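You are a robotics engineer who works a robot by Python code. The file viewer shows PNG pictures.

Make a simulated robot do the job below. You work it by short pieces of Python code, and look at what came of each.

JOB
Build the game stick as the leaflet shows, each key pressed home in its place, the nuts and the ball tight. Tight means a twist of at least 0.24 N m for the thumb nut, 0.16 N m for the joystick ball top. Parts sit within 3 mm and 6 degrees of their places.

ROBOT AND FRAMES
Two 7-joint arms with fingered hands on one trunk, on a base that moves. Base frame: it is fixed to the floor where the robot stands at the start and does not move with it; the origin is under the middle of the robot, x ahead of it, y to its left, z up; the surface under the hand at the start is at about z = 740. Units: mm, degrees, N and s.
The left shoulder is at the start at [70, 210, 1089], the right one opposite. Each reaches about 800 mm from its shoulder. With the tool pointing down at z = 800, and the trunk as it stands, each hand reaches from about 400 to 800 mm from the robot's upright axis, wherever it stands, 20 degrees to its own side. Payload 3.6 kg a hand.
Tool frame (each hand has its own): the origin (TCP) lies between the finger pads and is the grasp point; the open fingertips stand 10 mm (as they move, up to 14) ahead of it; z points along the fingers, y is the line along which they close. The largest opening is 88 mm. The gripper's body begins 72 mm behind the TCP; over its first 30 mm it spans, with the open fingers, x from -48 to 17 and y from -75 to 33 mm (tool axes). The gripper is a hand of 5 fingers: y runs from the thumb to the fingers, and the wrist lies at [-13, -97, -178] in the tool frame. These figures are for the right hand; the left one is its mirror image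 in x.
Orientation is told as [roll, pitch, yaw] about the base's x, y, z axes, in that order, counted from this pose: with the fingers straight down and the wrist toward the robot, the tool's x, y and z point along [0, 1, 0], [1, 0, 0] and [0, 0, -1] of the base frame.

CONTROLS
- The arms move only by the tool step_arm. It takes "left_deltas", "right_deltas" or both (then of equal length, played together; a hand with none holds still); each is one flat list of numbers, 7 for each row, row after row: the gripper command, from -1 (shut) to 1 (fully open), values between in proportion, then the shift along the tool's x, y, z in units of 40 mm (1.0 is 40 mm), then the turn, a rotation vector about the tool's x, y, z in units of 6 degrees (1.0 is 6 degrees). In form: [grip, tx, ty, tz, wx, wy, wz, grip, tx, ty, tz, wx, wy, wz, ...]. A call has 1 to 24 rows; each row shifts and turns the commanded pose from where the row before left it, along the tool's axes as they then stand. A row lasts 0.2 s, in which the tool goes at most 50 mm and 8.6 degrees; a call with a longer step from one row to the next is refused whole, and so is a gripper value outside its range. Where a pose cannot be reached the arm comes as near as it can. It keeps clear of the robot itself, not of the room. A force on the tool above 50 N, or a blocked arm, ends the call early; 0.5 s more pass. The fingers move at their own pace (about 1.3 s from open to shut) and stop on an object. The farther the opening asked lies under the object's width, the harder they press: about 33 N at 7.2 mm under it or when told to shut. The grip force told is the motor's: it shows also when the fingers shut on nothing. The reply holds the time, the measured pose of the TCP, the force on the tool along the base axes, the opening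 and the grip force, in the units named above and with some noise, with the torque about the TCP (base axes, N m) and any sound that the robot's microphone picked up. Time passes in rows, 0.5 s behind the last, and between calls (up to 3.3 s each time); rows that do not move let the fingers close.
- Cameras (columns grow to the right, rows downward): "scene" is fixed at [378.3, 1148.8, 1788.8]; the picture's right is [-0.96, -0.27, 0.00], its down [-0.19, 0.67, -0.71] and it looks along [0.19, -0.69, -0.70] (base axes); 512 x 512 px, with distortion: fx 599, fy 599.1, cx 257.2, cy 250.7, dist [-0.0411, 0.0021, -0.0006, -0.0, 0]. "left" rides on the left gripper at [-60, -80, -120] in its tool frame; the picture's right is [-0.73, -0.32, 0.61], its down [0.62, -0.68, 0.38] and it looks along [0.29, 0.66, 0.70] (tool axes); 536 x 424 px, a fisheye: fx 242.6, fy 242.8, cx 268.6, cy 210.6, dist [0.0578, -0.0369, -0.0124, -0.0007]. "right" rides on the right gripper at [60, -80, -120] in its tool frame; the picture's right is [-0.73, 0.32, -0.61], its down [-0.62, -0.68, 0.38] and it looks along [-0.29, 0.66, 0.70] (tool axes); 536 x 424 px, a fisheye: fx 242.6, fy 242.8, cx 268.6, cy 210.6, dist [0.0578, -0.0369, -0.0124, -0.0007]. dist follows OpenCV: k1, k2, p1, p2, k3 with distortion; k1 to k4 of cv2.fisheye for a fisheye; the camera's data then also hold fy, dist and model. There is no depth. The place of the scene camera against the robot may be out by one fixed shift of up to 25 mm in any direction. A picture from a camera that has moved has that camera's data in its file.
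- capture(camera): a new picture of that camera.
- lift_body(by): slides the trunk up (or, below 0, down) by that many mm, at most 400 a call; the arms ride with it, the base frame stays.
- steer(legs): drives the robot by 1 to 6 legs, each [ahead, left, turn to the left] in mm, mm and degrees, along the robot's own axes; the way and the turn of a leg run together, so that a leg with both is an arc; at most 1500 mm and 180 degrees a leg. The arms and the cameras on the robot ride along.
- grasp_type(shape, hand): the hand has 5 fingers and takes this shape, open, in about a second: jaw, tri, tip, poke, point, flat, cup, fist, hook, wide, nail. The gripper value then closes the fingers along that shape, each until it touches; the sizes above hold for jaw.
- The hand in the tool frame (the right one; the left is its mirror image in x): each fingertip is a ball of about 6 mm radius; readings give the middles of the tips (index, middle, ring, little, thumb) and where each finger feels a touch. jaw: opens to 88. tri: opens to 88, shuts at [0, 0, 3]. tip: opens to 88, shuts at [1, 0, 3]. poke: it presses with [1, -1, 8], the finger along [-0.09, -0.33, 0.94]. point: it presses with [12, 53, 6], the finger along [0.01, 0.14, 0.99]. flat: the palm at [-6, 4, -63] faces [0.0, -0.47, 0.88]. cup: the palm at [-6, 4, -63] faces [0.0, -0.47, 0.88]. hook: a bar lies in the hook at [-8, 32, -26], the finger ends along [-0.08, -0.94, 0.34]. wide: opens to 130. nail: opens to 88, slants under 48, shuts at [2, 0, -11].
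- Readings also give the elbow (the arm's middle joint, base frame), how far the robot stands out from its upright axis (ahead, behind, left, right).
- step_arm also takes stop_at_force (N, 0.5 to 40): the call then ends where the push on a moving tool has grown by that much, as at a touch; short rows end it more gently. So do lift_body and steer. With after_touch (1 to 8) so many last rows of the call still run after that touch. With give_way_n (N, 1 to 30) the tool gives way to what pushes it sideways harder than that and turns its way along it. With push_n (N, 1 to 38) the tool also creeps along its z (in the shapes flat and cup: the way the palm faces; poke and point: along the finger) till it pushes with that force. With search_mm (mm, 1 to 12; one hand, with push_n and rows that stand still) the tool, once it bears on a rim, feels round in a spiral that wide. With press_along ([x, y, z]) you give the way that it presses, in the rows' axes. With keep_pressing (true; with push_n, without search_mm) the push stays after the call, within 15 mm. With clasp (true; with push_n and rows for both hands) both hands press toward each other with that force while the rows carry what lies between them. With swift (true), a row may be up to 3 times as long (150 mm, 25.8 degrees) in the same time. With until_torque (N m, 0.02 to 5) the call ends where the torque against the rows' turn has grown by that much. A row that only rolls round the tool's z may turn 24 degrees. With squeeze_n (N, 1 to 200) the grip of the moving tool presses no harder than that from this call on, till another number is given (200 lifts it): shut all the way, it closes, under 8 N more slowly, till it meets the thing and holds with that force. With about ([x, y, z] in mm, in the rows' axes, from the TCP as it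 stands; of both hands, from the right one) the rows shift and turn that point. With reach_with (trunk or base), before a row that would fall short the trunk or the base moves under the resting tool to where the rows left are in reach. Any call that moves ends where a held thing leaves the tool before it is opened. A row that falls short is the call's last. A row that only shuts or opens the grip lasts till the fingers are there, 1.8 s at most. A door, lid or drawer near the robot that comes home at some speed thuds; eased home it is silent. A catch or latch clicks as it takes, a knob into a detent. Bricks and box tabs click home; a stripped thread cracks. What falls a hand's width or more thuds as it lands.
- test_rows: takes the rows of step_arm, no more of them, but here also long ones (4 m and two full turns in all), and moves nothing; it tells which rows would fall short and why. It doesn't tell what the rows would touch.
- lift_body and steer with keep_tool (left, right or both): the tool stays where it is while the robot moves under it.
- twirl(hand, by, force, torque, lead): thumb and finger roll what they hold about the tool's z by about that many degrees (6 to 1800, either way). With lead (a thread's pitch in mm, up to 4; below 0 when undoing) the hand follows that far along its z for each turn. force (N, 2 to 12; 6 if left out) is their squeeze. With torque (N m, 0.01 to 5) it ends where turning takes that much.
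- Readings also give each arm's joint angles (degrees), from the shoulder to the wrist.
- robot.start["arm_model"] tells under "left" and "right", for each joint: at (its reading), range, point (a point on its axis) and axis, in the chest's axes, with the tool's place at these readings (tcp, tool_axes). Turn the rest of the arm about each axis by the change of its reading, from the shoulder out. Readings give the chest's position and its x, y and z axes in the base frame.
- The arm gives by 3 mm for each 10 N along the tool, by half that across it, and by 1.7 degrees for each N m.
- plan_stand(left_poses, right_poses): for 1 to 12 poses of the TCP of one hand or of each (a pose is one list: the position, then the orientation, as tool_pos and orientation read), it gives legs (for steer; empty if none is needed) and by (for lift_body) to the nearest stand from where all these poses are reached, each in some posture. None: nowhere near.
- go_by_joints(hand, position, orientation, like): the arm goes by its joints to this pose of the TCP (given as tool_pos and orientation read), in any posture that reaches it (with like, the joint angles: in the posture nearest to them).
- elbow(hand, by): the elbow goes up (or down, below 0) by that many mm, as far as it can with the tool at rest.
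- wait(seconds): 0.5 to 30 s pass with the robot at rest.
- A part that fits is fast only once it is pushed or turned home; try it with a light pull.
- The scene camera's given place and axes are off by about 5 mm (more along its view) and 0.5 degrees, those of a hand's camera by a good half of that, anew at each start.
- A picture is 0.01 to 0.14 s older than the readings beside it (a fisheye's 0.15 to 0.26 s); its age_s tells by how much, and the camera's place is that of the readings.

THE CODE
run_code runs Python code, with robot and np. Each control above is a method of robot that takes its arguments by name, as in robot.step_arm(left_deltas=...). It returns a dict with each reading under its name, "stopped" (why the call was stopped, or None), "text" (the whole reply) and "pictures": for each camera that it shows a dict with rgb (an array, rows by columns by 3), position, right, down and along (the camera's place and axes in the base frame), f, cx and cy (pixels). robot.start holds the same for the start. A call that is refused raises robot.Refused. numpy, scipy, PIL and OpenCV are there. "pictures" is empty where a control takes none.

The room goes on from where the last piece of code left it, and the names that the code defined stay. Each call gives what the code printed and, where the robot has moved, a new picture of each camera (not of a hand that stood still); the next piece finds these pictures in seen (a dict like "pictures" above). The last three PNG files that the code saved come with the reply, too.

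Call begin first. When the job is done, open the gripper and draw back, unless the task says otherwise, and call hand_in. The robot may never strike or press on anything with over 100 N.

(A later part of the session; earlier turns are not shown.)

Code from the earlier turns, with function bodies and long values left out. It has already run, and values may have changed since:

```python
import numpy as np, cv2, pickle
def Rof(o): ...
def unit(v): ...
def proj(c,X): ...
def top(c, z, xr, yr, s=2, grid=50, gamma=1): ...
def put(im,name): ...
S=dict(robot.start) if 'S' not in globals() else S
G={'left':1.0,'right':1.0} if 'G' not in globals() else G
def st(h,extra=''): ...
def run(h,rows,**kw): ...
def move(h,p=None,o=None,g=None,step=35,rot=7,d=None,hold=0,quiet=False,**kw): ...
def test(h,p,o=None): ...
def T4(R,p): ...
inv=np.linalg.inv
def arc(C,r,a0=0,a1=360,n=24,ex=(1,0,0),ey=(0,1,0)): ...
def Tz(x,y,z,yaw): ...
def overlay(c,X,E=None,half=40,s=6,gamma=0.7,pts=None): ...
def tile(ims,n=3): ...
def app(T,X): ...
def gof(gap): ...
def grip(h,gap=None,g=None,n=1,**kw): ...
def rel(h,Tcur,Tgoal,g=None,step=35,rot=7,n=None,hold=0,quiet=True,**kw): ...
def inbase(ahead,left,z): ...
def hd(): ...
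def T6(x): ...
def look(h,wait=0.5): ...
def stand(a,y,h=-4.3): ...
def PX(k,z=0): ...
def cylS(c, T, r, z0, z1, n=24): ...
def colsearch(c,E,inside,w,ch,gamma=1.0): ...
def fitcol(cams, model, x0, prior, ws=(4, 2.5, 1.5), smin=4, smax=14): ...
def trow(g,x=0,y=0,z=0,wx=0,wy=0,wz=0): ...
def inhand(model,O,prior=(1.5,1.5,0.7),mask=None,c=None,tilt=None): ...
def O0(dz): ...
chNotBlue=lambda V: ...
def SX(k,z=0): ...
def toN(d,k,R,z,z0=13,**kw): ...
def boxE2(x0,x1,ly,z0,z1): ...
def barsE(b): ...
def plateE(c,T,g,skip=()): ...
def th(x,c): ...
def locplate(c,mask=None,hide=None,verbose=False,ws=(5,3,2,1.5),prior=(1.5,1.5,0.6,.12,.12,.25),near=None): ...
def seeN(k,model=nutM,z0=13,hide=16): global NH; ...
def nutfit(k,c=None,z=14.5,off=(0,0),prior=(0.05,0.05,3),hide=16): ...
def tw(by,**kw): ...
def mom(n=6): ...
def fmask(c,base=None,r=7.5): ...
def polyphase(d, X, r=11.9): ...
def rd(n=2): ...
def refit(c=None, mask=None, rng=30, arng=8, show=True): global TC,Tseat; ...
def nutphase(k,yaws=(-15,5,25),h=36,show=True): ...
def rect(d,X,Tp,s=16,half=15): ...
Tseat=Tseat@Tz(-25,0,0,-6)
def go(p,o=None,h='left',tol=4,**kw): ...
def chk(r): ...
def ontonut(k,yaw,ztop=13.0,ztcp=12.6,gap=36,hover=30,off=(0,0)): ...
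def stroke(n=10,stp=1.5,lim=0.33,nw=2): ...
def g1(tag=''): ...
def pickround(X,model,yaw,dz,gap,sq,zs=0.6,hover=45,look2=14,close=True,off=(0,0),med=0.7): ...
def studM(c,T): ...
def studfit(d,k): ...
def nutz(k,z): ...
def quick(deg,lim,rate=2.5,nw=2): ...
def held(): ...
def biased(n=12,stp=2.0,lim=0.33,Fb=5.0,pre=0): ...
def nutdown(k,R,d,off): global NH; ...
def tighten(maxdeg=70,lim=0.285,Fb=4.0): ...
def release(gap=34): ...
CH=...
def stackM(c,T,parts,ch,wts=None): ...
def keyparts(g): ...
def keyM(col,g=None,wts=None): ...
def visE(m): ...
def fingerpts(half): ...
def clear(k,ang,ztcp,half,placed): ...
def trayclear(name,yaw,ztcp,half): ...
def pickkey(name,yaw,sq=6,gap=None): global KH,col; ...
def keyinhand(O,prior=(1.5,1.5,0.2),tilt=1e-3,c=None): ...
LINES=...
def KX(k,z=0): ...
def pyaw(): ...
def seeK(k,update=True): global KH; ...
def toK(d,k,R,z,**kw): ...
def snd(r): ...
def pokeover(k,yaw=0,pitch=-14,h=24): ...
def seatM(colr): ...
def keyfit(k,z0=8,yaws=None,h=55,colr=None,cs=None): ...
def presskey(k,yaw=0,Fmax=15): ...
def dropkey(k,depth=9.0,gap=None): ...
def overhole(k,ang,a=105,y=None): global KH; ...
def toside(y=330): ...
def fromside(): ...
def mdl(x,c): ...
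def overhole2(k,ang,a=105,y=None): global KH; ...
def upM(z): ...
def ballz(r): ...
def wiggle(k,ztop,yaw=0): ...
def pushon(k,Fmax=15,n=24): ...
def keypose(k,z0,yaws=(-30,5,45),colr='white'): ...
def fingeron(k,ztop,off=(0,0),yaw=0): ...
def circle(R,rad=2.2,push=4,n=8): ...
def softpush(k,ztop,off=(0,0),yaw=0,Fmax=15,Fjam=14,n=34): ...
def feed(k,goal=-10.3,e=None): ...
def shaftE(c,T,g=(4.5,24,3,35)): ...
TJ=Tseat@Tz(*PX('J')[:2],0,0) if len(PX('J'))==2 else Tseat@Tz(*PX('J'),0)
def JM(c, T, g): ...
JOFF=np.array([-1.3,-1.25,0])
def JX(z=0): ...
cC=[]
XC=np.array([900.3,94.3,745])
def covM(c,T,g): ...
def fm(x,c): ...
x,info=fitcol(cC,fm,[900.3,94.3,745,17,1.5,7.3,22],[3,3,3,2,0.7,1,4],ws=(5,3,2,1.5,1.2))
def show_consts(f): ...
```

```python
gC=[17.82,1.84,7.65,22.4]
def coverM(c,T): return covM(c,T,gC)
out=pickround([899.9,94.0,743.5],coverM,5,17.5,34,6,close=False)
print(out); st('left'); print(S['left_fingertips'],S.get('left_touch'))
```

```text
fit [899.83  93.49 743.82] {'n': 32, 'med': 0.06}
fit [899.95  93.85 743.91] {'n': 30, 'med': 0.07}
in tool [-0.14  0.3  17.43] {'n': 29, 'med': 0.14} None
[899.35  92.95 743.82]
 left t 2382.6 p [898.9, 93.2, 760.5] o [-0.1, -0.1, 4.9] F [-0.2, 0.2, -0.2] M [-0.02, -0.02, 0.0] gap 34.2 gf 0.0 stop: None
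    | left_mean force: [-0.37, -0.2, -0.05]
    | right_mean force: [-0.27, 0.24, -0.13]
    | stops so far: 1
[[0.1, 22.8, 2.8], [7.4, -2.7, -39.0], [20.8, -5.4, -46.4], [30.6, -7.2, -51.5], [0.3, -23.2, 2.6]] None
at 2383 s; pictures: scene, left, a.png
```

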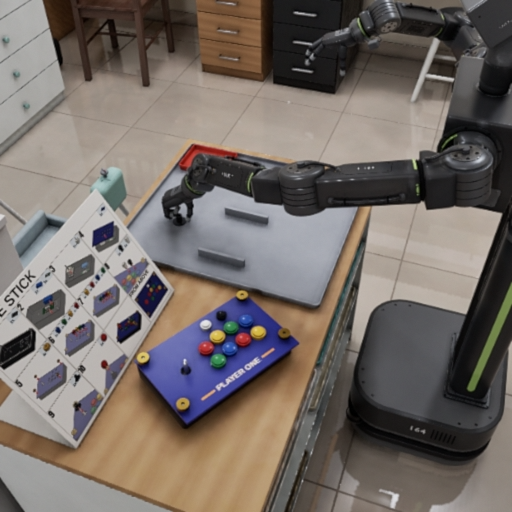

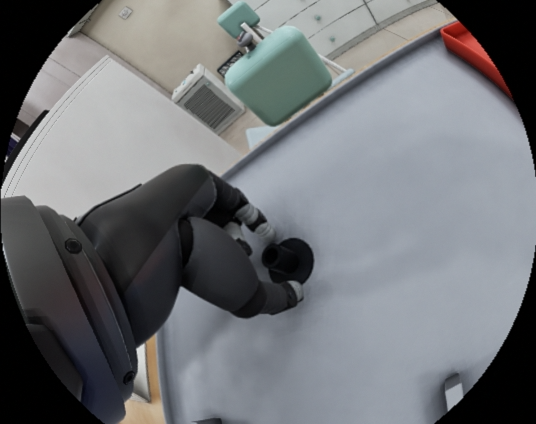

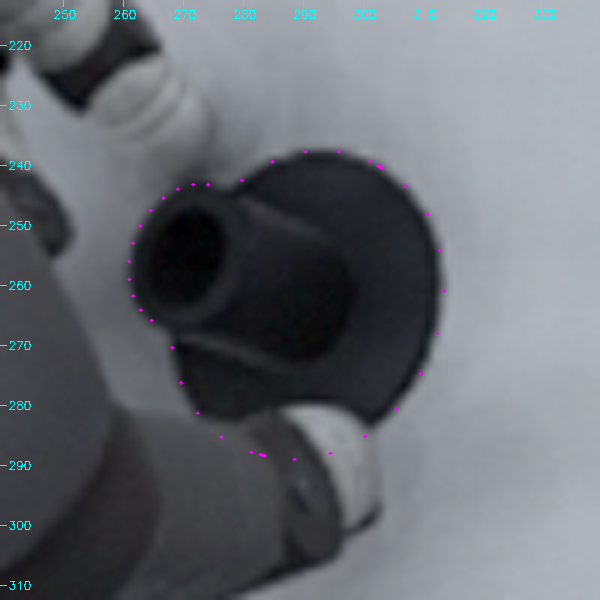

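```python
grip('left',g=-1,squeeze_n=6); st('left'); print(S['left_fingertips'],S.get('left_touch'))
move('left',d=[0,0,30],step=8,quiet=True)
c=look('left')
o=inhand(coverM,O0(17.4),prior=(1.5,1.5,1.0),mask=fmask(c),c=c,tilt=6)
print(type(o), o.keys() if isinstance(o,dict) else o)
put(G['ov'],'a.png') if 'ov' in G else None
st('left')
```

```text
left t 2385.5 p [898.8, 93.4, 760.2] o [-0.1, -0.1, 4.9] F [0.0, -0.5, -0.1] M [0.01, 0.0, 0.01] gap 11.9 gf 6.1 stop: None
    | left_mean force: [-0.16, -0.09, 0.08]
    | left_touch: [[0.2, 7.9, 3.0], -, -, -, [0.1, -7.9, 2.1]]
    | right_mean force: [-0.06, 0.04, -0.17]
    | left joints allow a turn about the tool's z of: [30.0, -30.0]
    | stops so far: 1
[[0.4, 12.0, 2.3], [6.7, -2.4, -49.0], [21.4, -5.1, -54.7], [31.1, -5.5, -58.1], [-0.1, -11.1, 1.5]] [[0.2, 7.9, 3.0], None, None, None, [0.1, -7.9, 2.1]]
in hand [ 0.18  0.74 17.66] axis [  0.15   1.22 -57.29] {'n': 20, 'med': 0.06}
<class 'tuple'> (array([[ 0.  ,  1.  ,  0.  ,  0.18],
       [ 1.  , -0.  ,  0.02,  0.74],
       [ 0.02,  0.  , -1.  , 17.66],
       [ 0.  ,  0.  ,  0.  ,  1.  ]]), {'position': array([827.08,  27.22, 909.72]), 'right': array([-0.25, -0.75, -0.61]), 'down': array([-0.74,  0.56, -0.38]), 'along': array([ 0.63,  0.35, -0.7 ]), 'f': 242.6, 'cx': 268.6, 'cy': 210.6, 'fy': 242.8, 'dist': array([ 0.06, -0.04, -0.01, -0.  ]), 'model': 'fisheye', 'age_s': 0.167, 'rgb': array([[[0, 0, 1],
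        [0, 0, 1],
        [0, 0, 0],
        ...,
        [0, 0, 0],
        [1, 0, 0],
        [2, 0, 1]],

       [[0, 0, 1],
        [0, 0, 0],
        [1, 0, 0],
        ...,
        [0, 0, 0],
        [0, 0, 0],
        [1, 0, 1]],

       [[0, 1, 0],
        [0, 0, 0],
        [1, 0, 0],
        ...,
        [0, 0, 0],
        [0, 0, 0],
        [0, 0, 1]],

       ...,

       [[0, 0, 0],
        [1, 1, 0],
        [1, 0, 0],
        ...,
        [0, 0, 0],
        [0, 1, 0],
        [0, 0, 0]],

       [[0, 0, 0],
        [1, 1, 0],
        [0, 0, 0],
        ...,
        [1, 1, 1],
        [0, 0, 0],
        [0, 0, 0]],

       [[1, 2, 2],
        [0, 1, 1],
        [0, 1, 1],
        ...,
        [0, 0, 1],
        [0, 0, 1],
        [0, 0, 0]]], shape=(424, 536, 3), dtype=uint8), 'tp': array([898.2,  94. , 789.5]), 'tR': array([[-0.09,  1.  ,  0.  ],
       [ 1.  ,  0.09, -0.  ],
       [-0.  ,  0.  , -1.  ]]), 'tips': array([[ -0.3,  11.7,   3.4],
       [  6.7,  -2.4, -49. ],
       [ 20.7,  -4.2, -55. ],
       [ 31.5,  -4.7, -59.6],
       [ -0.1, -11.1,   1.5]]), 'name': 'left', 'T': array([[ -0.09,   1.  ,   0.  , 898.94],
       [  1.  ,   0.09,  -0.  ,  93.59],
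       [ -0.  ,   0.  ,  -1.  , 790.74],
       [  0.  ,   0.  ,   0.  ,   1.  ]]), 'raw': {'position': array([825.2,  27.3, 911.2]), 'right': array([-0.26, -0.75, -0.61]), 'down': array([-0.73,  0.56, -0.39]), 'along': array([ 0.63,  0.34, -0.69]), 'f': 242.6, 'cx': 268.6, 'cy': 210.6, 'fy': 242.8, 'dist': array([ 0.06, -0.04, -0.01, -0.  ]), 'model': 'fisheye', 'age_s': 0.167, 'rgb': array([[[0, 0, 1],
        [0, 0, 1],
        [0, 0, 0],
        ...,
        [0, 0, 0],
        [1, 0, 0],
        [2, 0, 1]],

       [[0, 0, 1],
        [0, 0, 0],
        [1, 0, 0],
        ...,
        [0, 0, 0],
        [0, 0, 0],
        [1, 0, 1]],

       [[0, 1, 0],
        [0, 0, 0],
        [1, 0, 0],
        ...,
        [0, 0, 0],
        [0, 0, 0],
        [0, 0, 1]],

       ...,

       [[0, 0, 0],
        [1, 1, 0],
        [1, 0, 0],
        ...,
        [0, 0, 0],
        [0, 1, 0],
        [0, 0, 0]],

       [[0, 0, 0],
        [1, 1, 0],
        [0, 0, 0],
        ...,
        [1, 1, 1],
        [0, 0, 0],
        [0, 0, 0]],

       [[1, 2, 2],
        [0, 1, 1],
        [0, 1, 1],
        ...,
        [0, 0, 1],
        [0, 0, 1],
        [0, 0, 0]]], shape=(424, 536, 3), dtype=uint8), 'tp': array([898.2,  94. , 789.5]), 'tR': array([[-0.09,  1.  ,  0.  ],
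       [ 1.  ,  0.09, -0.  ],
       [-0.  ,  0.  , -1.  ]]), 'tips': array([[ -0.3,  11.7,   3.4],
       [  6.7,  -2.4, -49. ],
       [ 20.7,  -4.2, -55. ],
       [ 31.5,  -4.7, -59.6],
       [ -0.1, -11.1,   1.5]]), 'name': 'left'}, 'ov': array([[[118, 120, 123],
        [118, 120, 123],
        [118, 120, 123],
        ...,
        [180, 187, 195],
        [180, 187, 195],
        [180, 187, 195]],

       [[118, 120, 123],
        [118, 120, 123],
        [118, 120, 123],
        ...,
        [180, 187, 195],
        [180, 187, 195],
        [180, 187, 195]],

       [[118, 120, 123],
        [118, 120, 123],
        [118, 120, 123],
        ...,
        [180, 187, 195],
        [180, 187, 195],
        [180, 187, 195]],

       ...,

       [[ 31,  33,  35],
        [ 31,  33,  35],
        [ 31,  33,  35],
        ...,
        [172, 178, 185],
        [172, 178, 185],
        [172, 178, 185]],

       [[ 31,  33,  35],
        [ 31,  33,  35],
        [ 31,  33,  35],
        ...,
        [172, 178, 185],
        [172, 178, 185],
        [172, 178, 185]],

       [[ 31,  33,  35],
        [ 31,  33,  35],
        [ 31,  33,  35],
        ...,
        [172, 178, 185],
        [172, 178, 185],
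        [172, 178, 185]]], shape=(640, 640, 3), dtype=uint8)})
 left t 2387.4 p [898.2, 94.0, 789.5] o [-0.1, -0.1, 4.9] F [-0.3, -0.6, 0.8] M [0.05, 0.02, 0.0] gap 11.6 gf 5.1 stop: None
    | left_mean force: [0.12, -0.04, -0.44]
    | left_touch: [[-0.3, 7.9, 2.5], -, -, -, [-0.1, -7.1, 1.9]]
    | right_mean force: [0.15, 0.06, -0.39]
    | stops so far: 1
at 2387 s; pictures: scene, left
```

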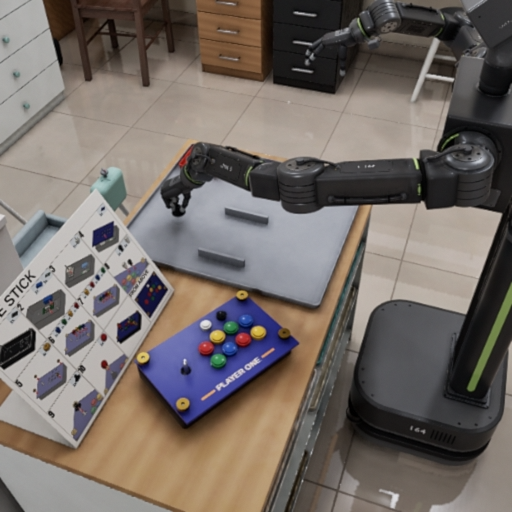

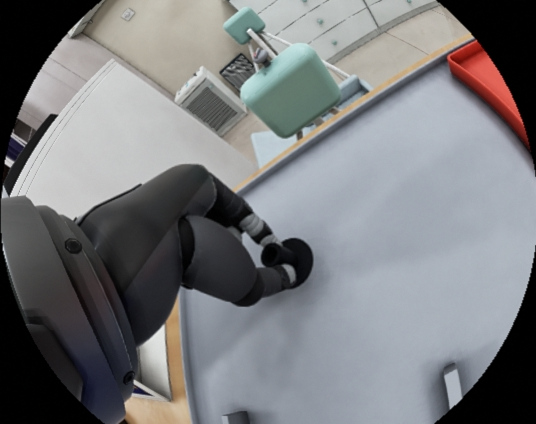

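```python
OC=o[0]
go([880,100,900],[0,0,5],g=-1,step=25)
go(inbase(540,180,930),[0,0,hd()+10],g=-1,step=30)
stand(105,340)
print(S['robot x, y, heading'],S['stopped'])
go(JX(34+17.5+35),[0,0,10],g=-1,step=25,hold=1)
def seeC(update=True):
    global OC
    c=look('left'); m=fmask(c)
    O,inf=inhand(coverM,OC,prior=(0.8,0.8,0.3),mask=m,c=c,tilt=3)
    if update: OC=O
    # hide cover + shaft
    hide=[(app(c['T']@OC,np.array([0,0,z])),r) for z,r in ((0,24),(11,12),(22,12))]+[(JX(z),9) for z in (5,15,25,34)]
    d=locplate(c,m,hide)
    Tc=d['T']@OC
    e=app(inv(Tseat),Tc[:3,3])-(np.array(PX('J'))+JOFF)
    print('  cover bottom vs shaft axis (plate frame)',e,'axis',(Tseat[:3,:3].T@Tc[:3,2])*57.3)
    put(tile([inf['ov'],overlay(d,JX(25),None,half=45,s=7,pts=np.vstack([arc(JX(34),3),arc(JX(24),4.5),arc(KX('J'),10)]))],n=2),'a.png')
    return d,e
d,e=seeC(); st('left')
```

```text
base [129.7, 341.3, -4.1]
[129.7, 341.3, -4.1] None
in hand [ 0.13  0.75 17.69] axis [ -0.47   0.09 -57.3 ] {'n': 20, 'med': 0.08}
  cover bottom vs shaft axis (plate frame) [ 0.44  0.98 69.3 ] axis [ 0.33 -0.64 57.3 ]
 left t 2395.9 p [703.1, 554.0, 881.0] o [0.2, -0.3, 10.0] F [0.0, 0.1, -0.1] M [-0.02, 0.02, -0.01] gap 11.3 gf 6.2 stop: None
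    | left_mean force: [0.09, 0.0, -0.14]
    | left_touch: [[-0.7, 6.5, 2.3], -, -, -, [-0.1, -7.1, 3.1]]
    | right_mean force: [-0.04, -0.42, -0.21]
    | stops so far: 1
at 2396 s; pictures: scene, right, left, a.png
```

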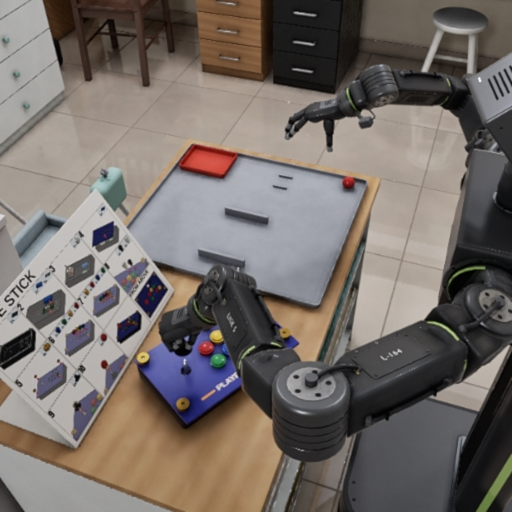

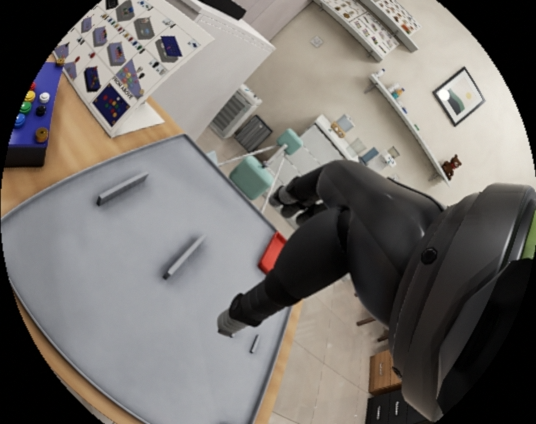

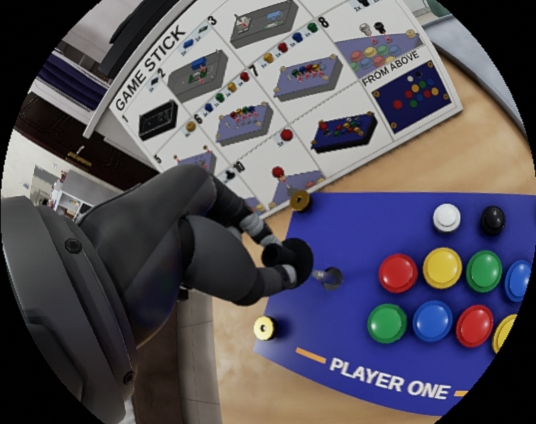

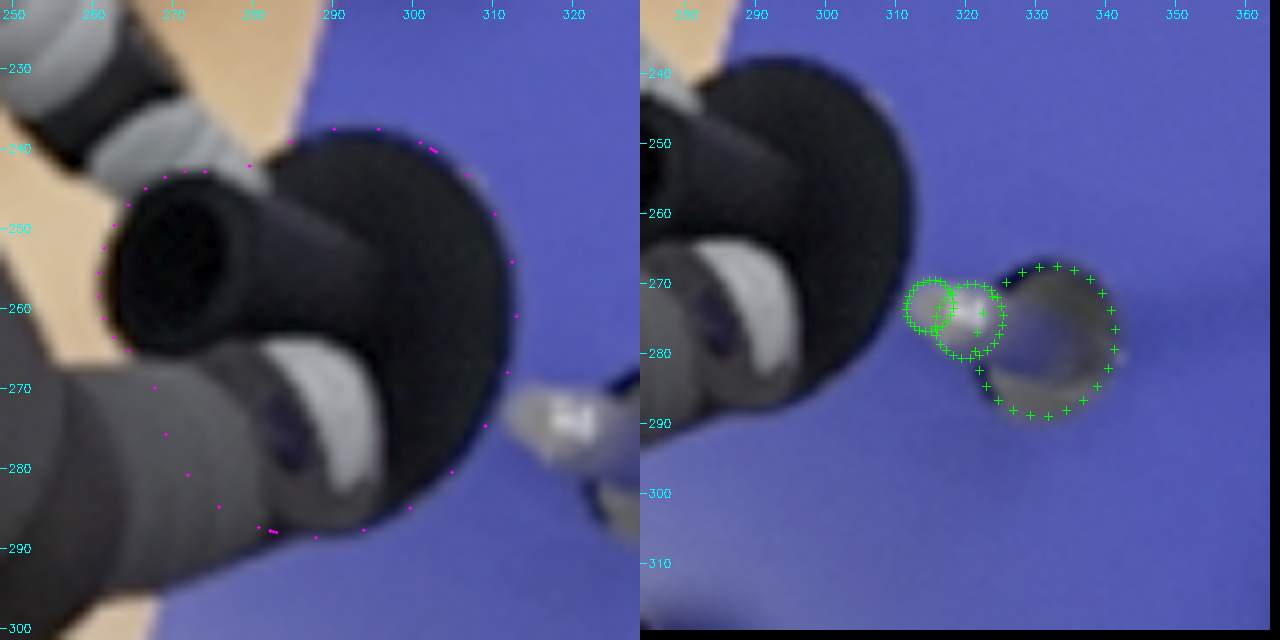

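```python
RC=Rof([0,0,10])
def toC(d,z,**kw):
    return rel('left',d['T'],T4(RC,JX(z)-RC@OC[:3,3]),g=-1,**kw)
r=toC(d,39,step=8,stop_at_force=3); print(r['stopped'])
d,e=seeC()
if np.hypot(*e[:2])>0.5:
    r=toC(d,38,step=4,stop_at_force=3); d,e=seeC()
r=toC(d,27,step=3,stop_at_force=2); print(r['stopped'],r['left_contact_force'])
d,e=seeC(); st('left')
```

```text
None
in hand [ 0.17  0.8  17.7 ] axis [ -0.29  -0.07 -57.3 ] {'n': 18, 'med': 0.1}
  cover bottom vs shaft axis (plate frame) [ 0.81 -0.61 39.22] axis [ 0.13  0.21 57.3 ]
in hand [ 0.15  0.82 17.66] axis [  0.21   0.83 -57.29] {'n': 20, 'med': 0.1}
  cover bottom vs shaft axis (plate frame) [ 0.94  0.74 37.6 ] axis [ 0.6   0.49 57.29]
None [-0.3, 0.4, -0.3]
in hand [ 0.11  0.75 17.68] axis [ -0.22  -0.03 -57.3 ] {'n': 19, 'med': 0.08}
  cover bottom vs shaft axis (plate frame) [-0.25 -0.38 26.98] axis [-0.13 -0.17 57.3 ]
 left t 2401.2 p [700.9, 553.8, 839.2] o [-0.2, -0.2, 9.9] F [-0.2, -0.1, 0.7] M [0.02, -0.01, -0.01] gap 11.3 gf 6.3 stop: None
    | left_mean force: [-0.12, 0.01, 0.13]
    | left_touch: [[0.0, 6.3, 2.5], -, -, -, [-0.5, -7.2, 3.1]]
    | right_mean force: [0.51, 0.2, 0.08]
    | stops so far: 1
at 2401 s; pictures: scene, left, a.png
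```

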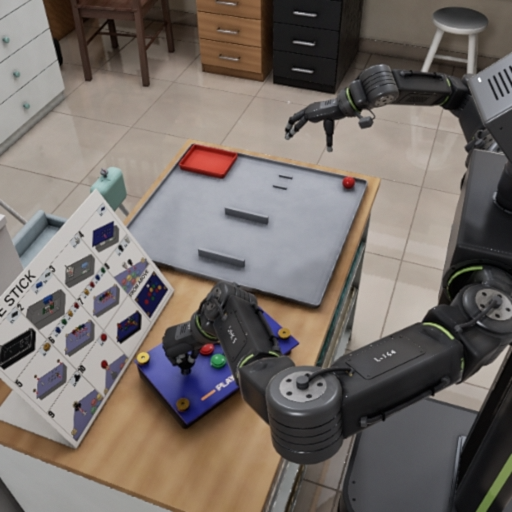

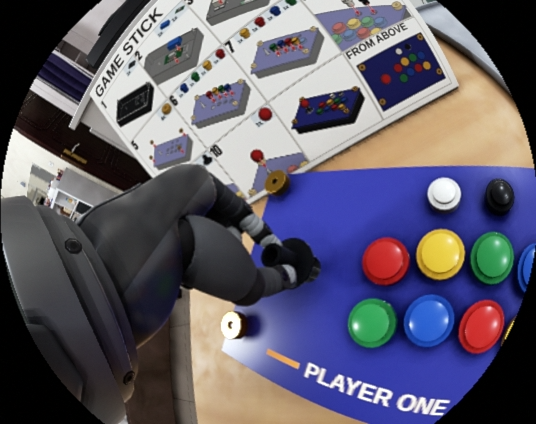

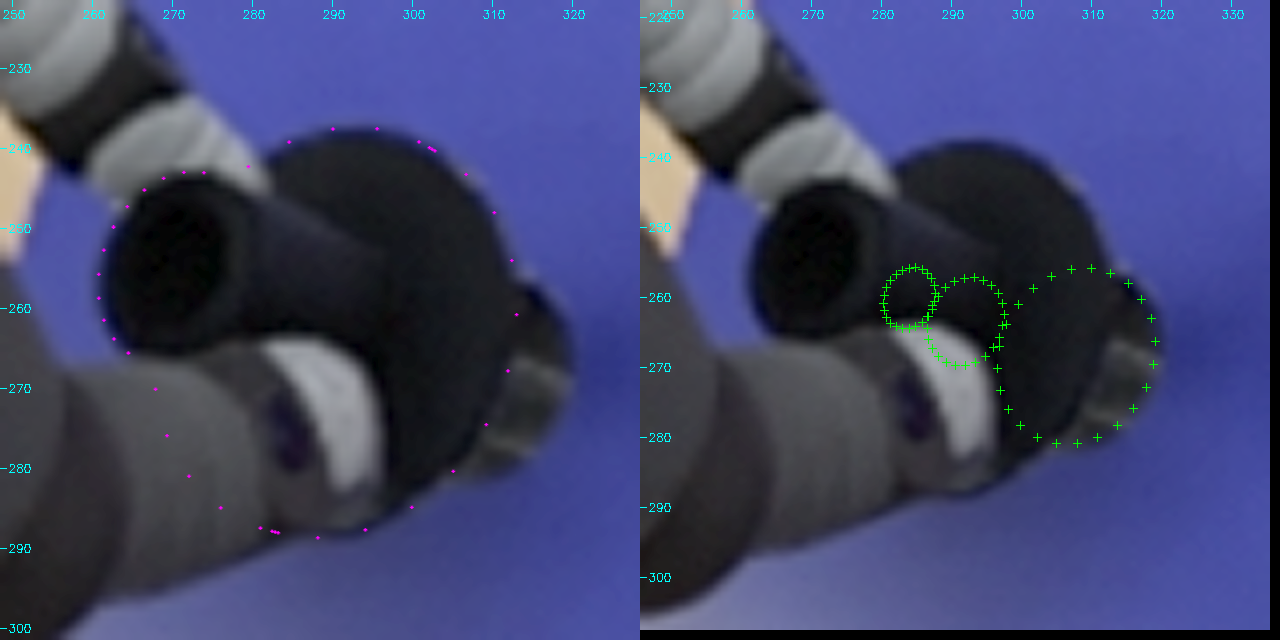

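```python
r=run('left',[trow(-1,z=2)]*5,stop_at_force=2); print(r['stopped'],r['left_contact_force'],r['left_tool_pos'])
d,e=seeC(); st('left')
```

```text
None [0.7, 0.2, 0.2] [700.8, 553.5, 829.0]
in hand [ 0.41  1.21 17.67] axis [ -1.25   0.18 -57.29] {'n': 19, 'med': 0.12}
  cover bottom vs shaft axis (plate frame) [-0.29  0.22 16.91] axis [ 0.73 -0.77 57.29]
 left t 2403.3 p [700.8, 553.2, 829.0] o [-0.2, -0.2, 9.9] F [0.5, -0.4, 0.3] M [0.01, 0.01, 0.02] gap 12.1 gf 6.2 stop: None
    | left_mean force: [0.93, 0.39, -0.23]
    | left_touch: [[-0.7, 7.6, 3.1], -, -, -, [-0.3, -7.2, 2.2]]
    | right_mean force: [-0.03, 0.46, 0.22]
    | stops so far: 1
at 2403 s; pictures: scene, left, a.png
```

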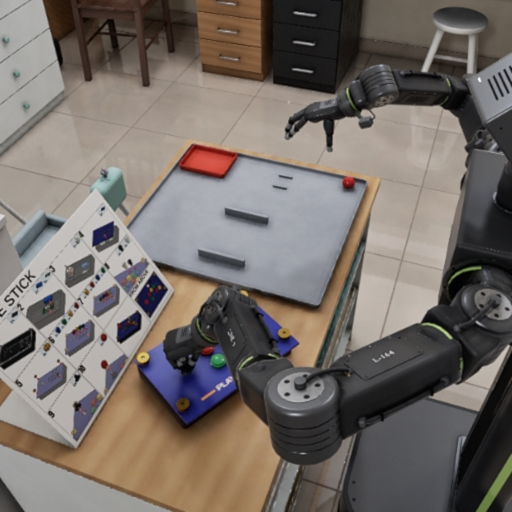

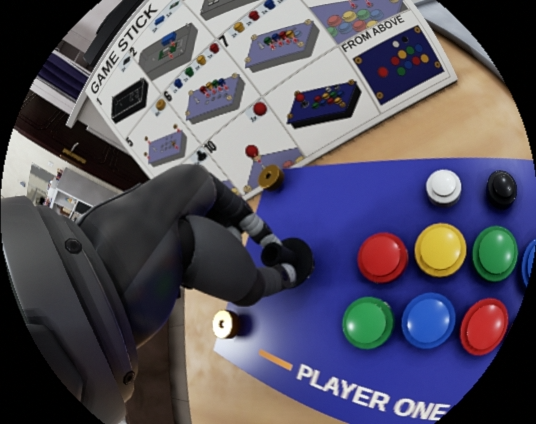

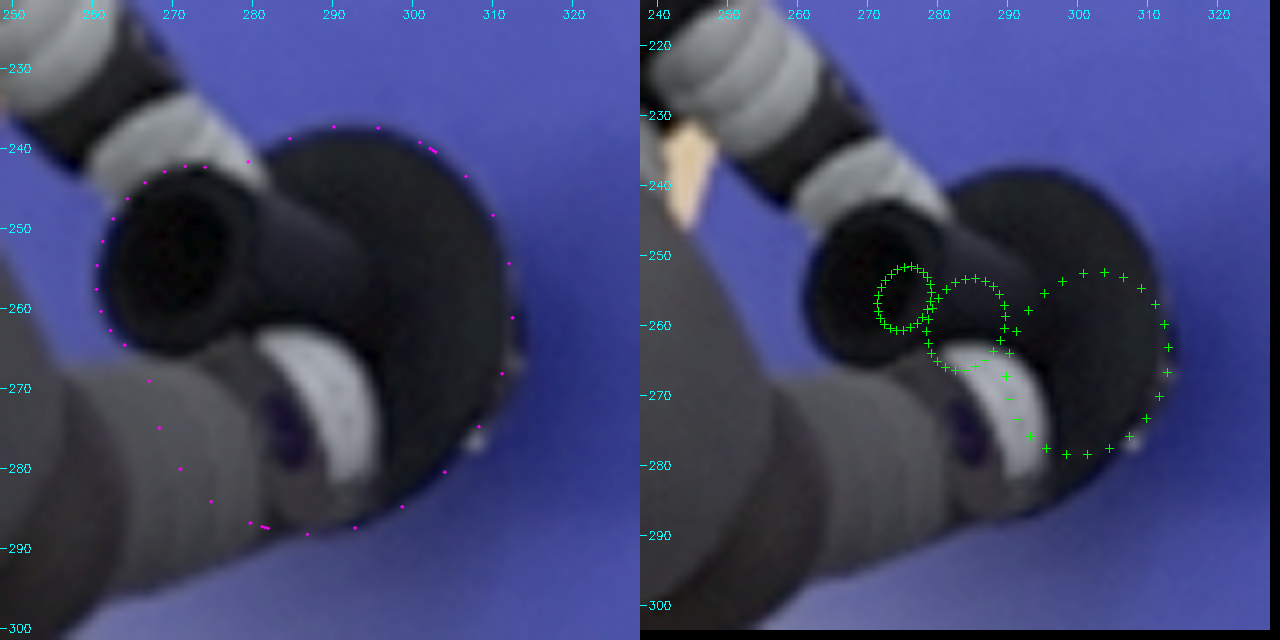

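```python
r=run('left',[trow(-1,z=2)]*10,stop_at_force=3); print(r['stopped'],r['left_contact_force'],r['left_tool_pos'])
d,e=seeC(); st('left')
```

```text
None [0.4, -0.6, 1.8] [700.3, 552.4, 811.4]
in hand [ 0.1   1.71 17.58] axis [  1.14  -0.72 -57.28] {'n': 19, 'med': 0.09}
  cover bottom vs shaft axis (plate frame) [ 0.17 -0.18 -1.77] axis [-1.58  0.31 57.28]
 left t 2406.1 p [700.2, 552.6, 811.3] o [-0.2, -0.2, 9.9] F [0.7, 1.0, 1.6] M [-0.01, -0.02, -0.02] gap 11.9 gf 5.5 stop: None
    | left_mean force: [1.17, 0.58, 1.94]
    | left_touch: [[-0.3, 7.5, 2.8], -, -, -, [-0.7, -7.1, 2.6]]
    | right_mean force: [-0.05, 0.0, 0.19]
    | stops so far: 1
at 2406 s; pictures: scene, left, a.png
```

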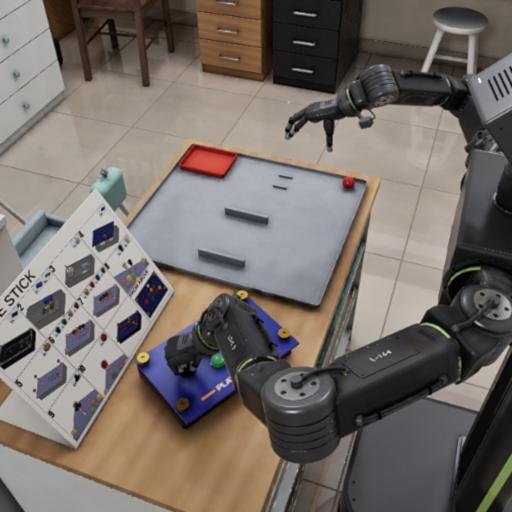

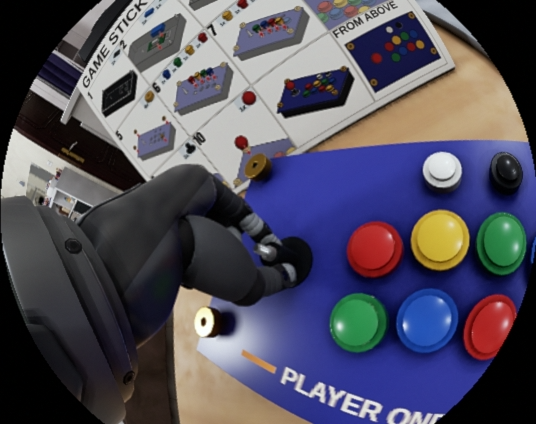

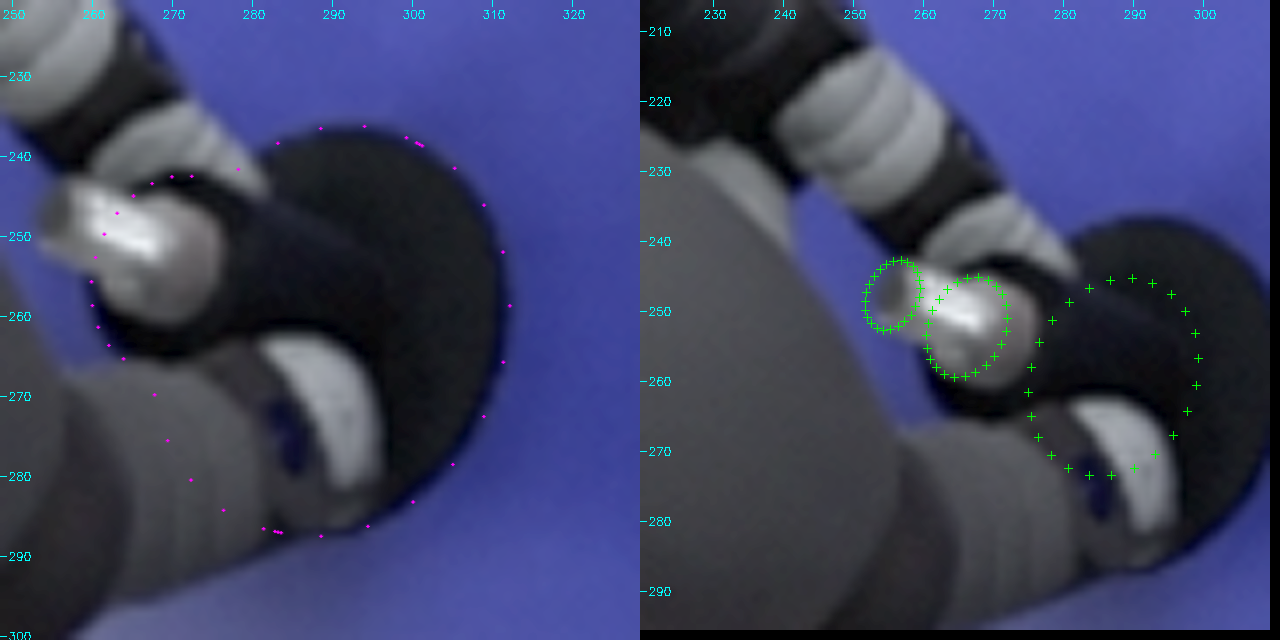

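```python
r=run('left',[trow(-1,z=0.7)]*2); print(r['stopped'],r['left_contact_force'],r['left_tool_pos'])
r=run('left',[trow(-1,z=-1.5)]); print(r['stopped'],r['left_contact_force'],r['left_tool_pos'])
grip('left',30); print(S['left_fingertips'],S.get('left_touch'))
move('left',d=[0,0,45],step=8,quiet=True)
cs=[]
for p,o in [([704,570,865],[0,0,10]),([690,590,860],[0,-30,20])]:
    go(p,o,g=gof(70),hold=1)
    c=look('left'); cs.append(locplate(c,fmask(c),[(KX('J',z),r_) for z,r_ in ((0,23),(15,12),(25,10),(35,10))]))
TJ2=TJ@T6([JOFF[0],JOFF[1],0,0,0,0])
fm=lambda x,c: coverM(c,TJ2@T6([x[0],x[1],x[2],0,0,0]))
x,info=fitcol(cs,fm,[0,0,0],[1,1,2],ws=(3,2,1.5)); print(x,info)
put(tile([overlay(d,JX(15),visE(fm(x,d)),half=40,s=8,pts=np.vstack([arc(JX(34),3),arc(JX(24),4.5)])) for d in cs],n=2),'a.png')
```

```text
None [-0.2, 1.4, 3.5] [700.3, 552.4, 811.1]
None [0.9, 0.8, 3.2] [700.3, 552.4, 811.0]
[[0.6, 20.9, 3.7], [6.8, -3.4, -40.9], [21.1, -6.4, -50.5], [29.7, -6.7, -54.2], [-0.7, -21.9, 3.7]] None
[-0.64 -0.35  0.06] {'n': 65, 'med': 0.13}
at 2414 s; pictures: scene, left, a.png
```

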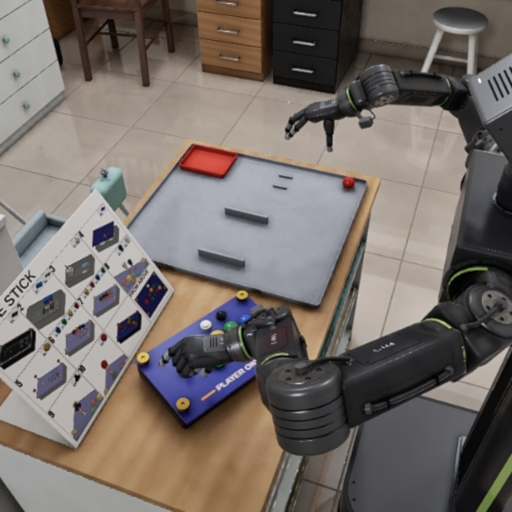

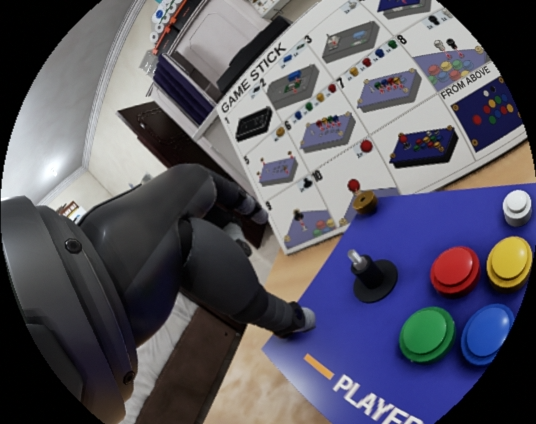

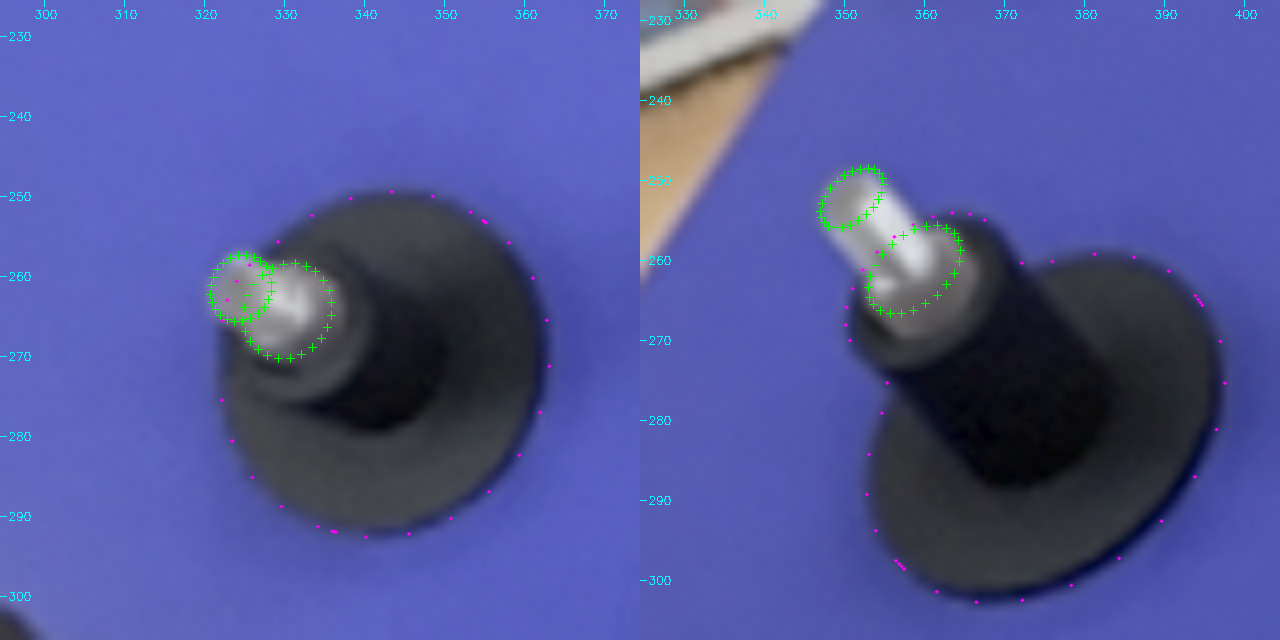

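```python
move('left',d=[0,0,50],quiet=True)
go(inbase(520,170,950),[0,0,hd()+10],g=gof(60))
stand(45,-290)
print(S['robot x, y, heading'],S['stopped'])
for p,o in [([500,-160,762],[0,0,0]),([500,-160,762],[0,0,45]),([500,-160,762],[0,0,80]),([500,-160,762],[0,0,-30]),([490,-140,840],[0,0,0])]:
    print(p,o,str(test('left',p,o))[:100].split('\n')[0])
```

```text
base [24.3, -291.4, -4.2]
[24.3, -291.4, -4.2] None
[500, -160, 762] [0, 0, 0] every row is in reach
[500, -160, 762] [0, 0, 45] every row is in reach
[500, -160, 762] [0, 0, 80] every row is in reach
[500, -160, 762] [0, 0, -30] every row is in reach
[490, -140, 840] [0, 0, 0] every row is in reach
at 2421 s; pictures: scene, right, left
```

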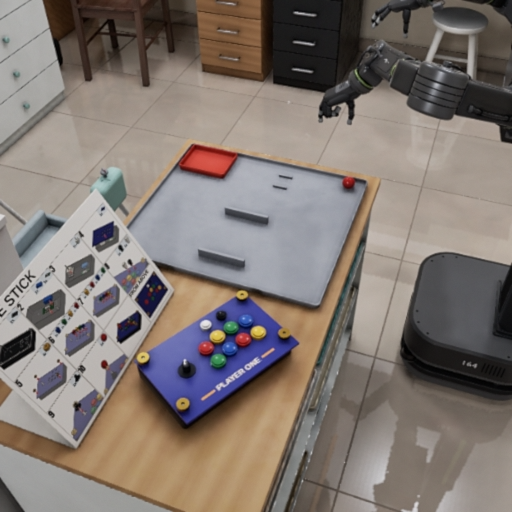

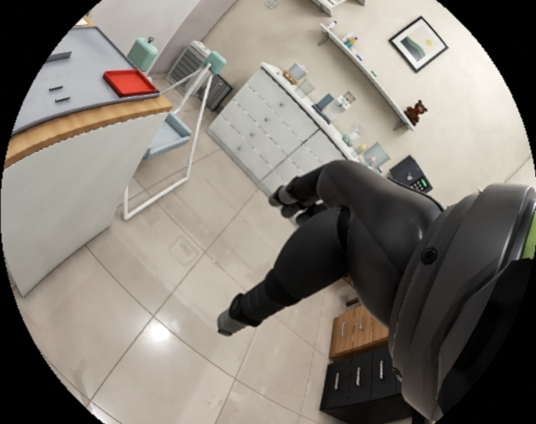

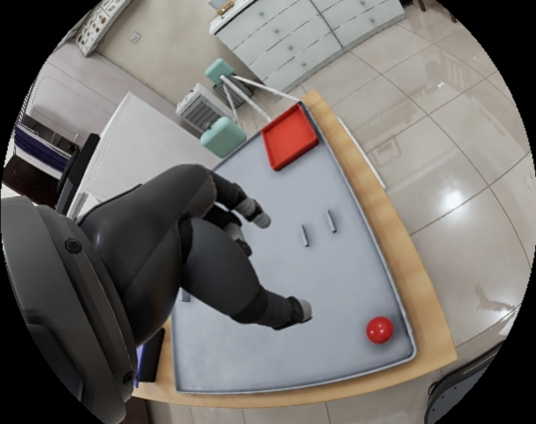

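```python
cB=[]
for p,o in [([500,-140,830],[0,0,0]),([500,-145,830],[0,0,50]),([510,-150,830],[0,0,-30]),([490,-125,835],[0,-25,0]),([500,-120,830],[25,-20,20])]:
    t=str(test('left',p,o))[:21]
    if 'every row' not in t: print('skip',p,o,t); continue
    go(p,o,g=gof(70),hold=1); cB.append(look('left'))
XB=np.array([500,-160,760.])
put(tile([overlay(d,XB,None,half=36,s=7) for d in cB],n=3),'a.png')
print([np.round(d['position']) for d in cB])
```

```text
skip [500, -120, 830] [25, -20, 20] left hand would fall 
[array([ 422., -202.,  949.]), array([ 496., -241.,  949.]), array([ 413., -164.,  949.]), array([ 370., -186.,  910.])]
at 2431 s; pictures: scene, left, a.png
```

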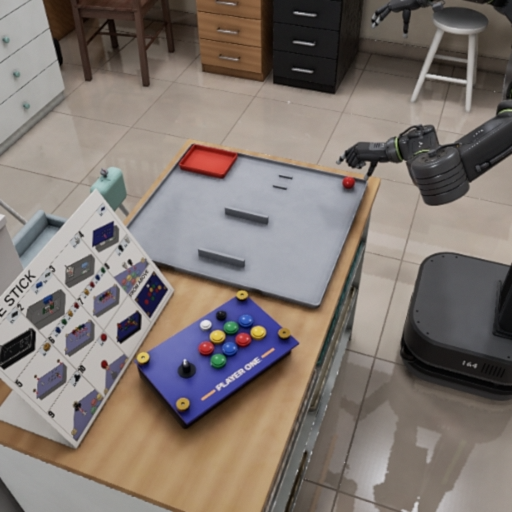

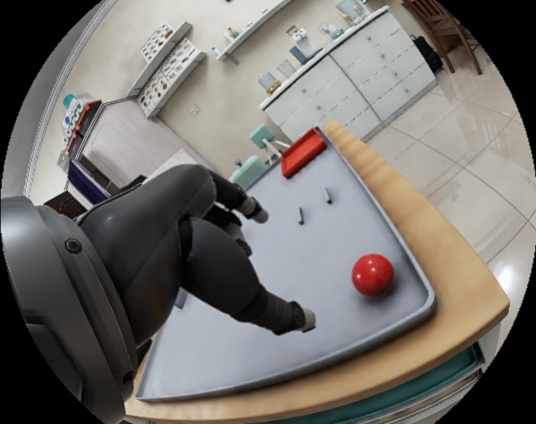

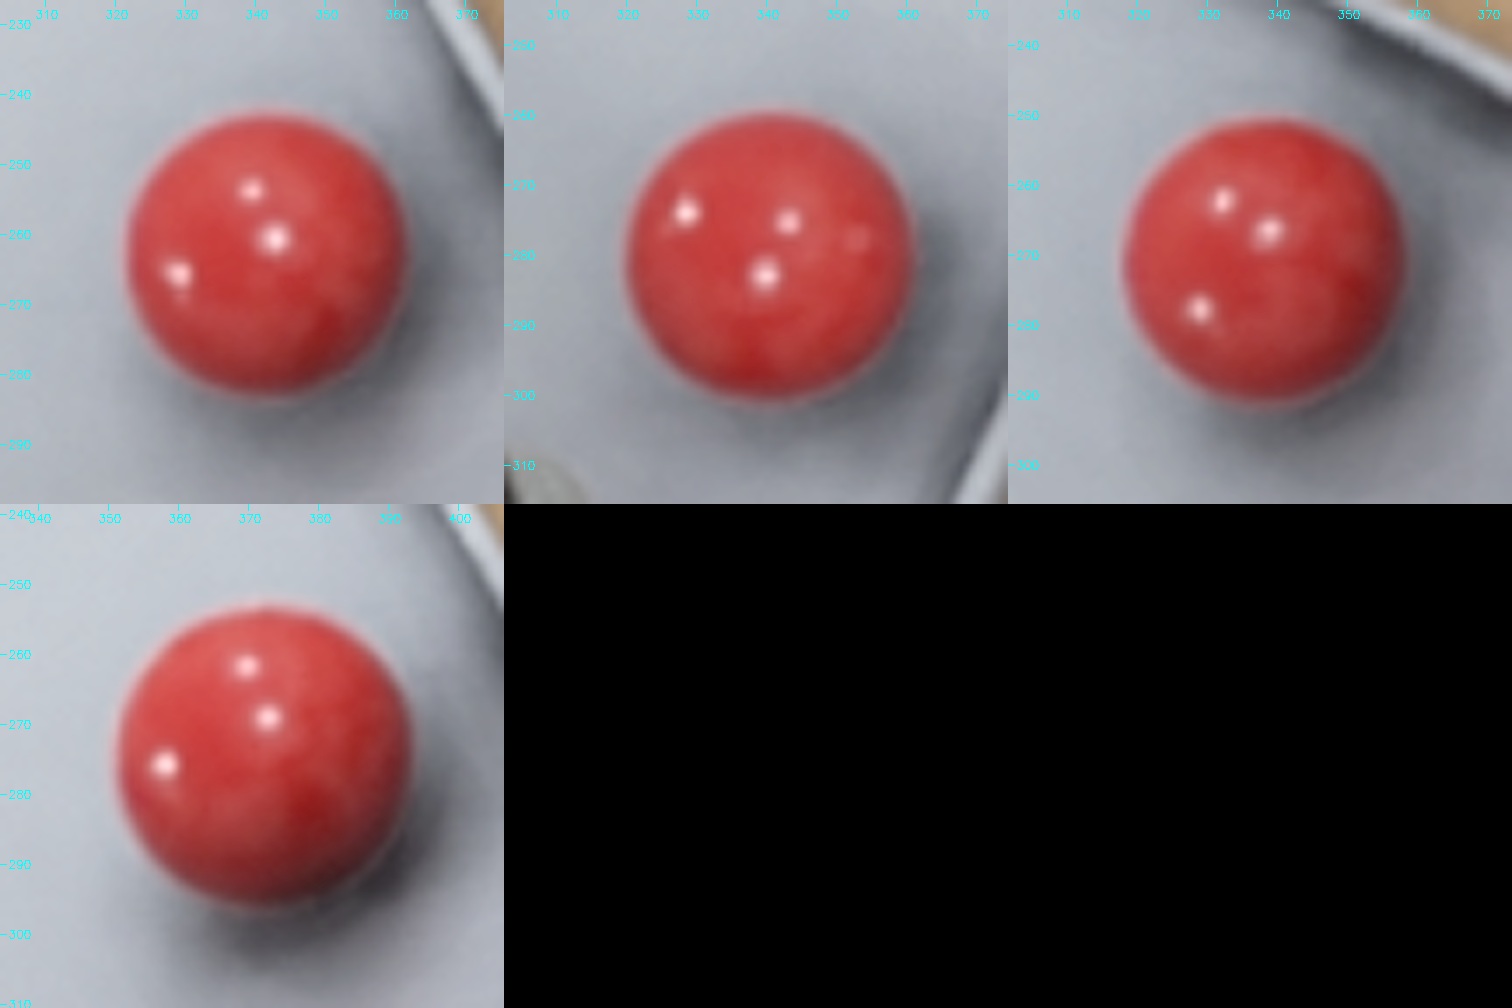

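```python
m=coverM(cC[0],Tz(900,94,744,0))
print(type(m),len(m))
for a in m:
    print([ (type(b).__name__, getattr(b,'shape',b)) for b in a])
print(m[0][0][:2],m[0][1][:2])
s_=cylS(cC[0],Tz(900,94,744,0),7,0,20); print([getattr(b,'shape',b) for b in s_])
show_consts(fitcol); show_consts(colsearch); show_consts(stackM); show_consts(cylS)
```

```text
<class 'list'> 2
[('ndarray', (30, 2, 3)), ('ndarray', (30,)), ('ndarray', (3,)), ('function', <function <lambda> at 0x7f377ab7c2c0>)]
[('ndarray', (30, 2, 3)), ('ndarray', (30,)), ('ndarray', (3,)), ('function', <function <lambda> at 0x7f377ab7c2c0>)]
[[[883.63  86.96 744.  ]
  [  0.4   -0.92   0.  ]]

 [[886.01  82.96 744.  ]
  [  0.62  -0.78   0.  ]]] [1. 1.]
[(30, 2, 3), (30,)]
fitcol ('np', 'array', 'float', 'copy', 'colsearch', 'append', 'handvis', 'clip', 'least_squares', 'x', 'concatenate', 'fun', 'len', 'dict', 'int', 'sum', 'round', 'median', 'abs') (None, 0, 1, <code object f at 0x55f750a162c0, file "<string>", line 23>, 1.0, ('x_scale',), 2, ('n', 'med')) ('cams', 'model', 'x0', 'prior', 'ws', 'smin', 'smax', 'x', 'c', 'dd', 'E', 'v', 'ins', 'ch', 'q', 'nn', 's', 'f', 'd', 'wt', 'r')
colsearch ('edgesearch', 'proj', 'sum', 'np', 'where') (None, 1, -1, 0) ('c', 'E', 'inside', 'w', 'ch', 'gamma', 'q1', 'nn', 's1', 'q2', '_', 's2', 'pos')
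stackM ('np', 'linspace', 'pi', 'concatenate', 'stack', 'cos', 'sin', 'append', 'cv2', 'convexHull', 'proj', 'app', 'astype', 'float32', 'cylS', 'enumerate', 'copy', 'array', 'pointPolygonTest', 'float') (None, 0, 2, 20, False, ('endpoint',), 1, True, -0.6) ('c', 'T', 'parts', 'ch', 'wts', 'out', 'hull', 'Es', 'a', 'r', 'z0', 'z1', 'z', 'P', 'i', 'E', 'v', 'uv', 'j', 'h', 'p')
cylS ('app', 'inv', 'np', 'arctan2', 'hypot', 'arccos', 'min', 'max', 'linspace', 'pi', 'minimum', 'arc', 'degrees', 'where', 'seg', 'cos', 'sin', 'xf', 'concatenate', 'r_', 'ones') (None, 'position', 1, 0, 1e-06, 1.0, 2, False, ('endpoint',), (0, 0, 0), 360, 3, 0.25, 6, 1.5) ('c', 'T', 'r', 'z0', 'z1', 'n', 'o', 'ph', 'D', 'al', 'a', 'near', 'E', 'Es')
at 2431 s; pictures: none, as the robot has not moved
```

```python
def ballE(c,C,R,n=36):
    C=np.array(C,float); v=C-c['position']; D=np.linalg.norm(v); v/=D
    ex=unit(np.cross(v,[0.1,0.2,1])); ey=np.cross(v,ex)
    Cc=C-v*R*R/D; rr=R*np.sqrt(1-(R/D)**2)
    return arc(Cc,rr,n=n,ex=ex,ey=ey)
RB=17.5
def ballM(c,T,R=None):
    E=ballE(c,T[:3,3],R or RB); return [(E,np.ones(len(E)),T[:3,3],CH['red'])]
fm=lambda x,c: ballM(c,Tz(x[0],x[1],x[2],0),x[3])
x,info=fitcol(cB,fm,[500,-160,760,17.5],[4,4,4,2],ws=(5,3,2,1.5)); print(x,info); xB=x.copy()
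put(tile([overlay(d,x[:3],visE(fm(x,d)),half=30,s=8) for d in cB],n=2),'a.png')
print(top)
put(top(cB[0],757.5,(420,600),(-240,-80),s=4,grid=20),'b.png')
```

```text
[ 500.46 -160.62  759.98   16.69] {'n': 144, 'med': 0.31}
<function top at 0x7f377b3be200>
at 2431 s; pictures: a.png, b.png
```

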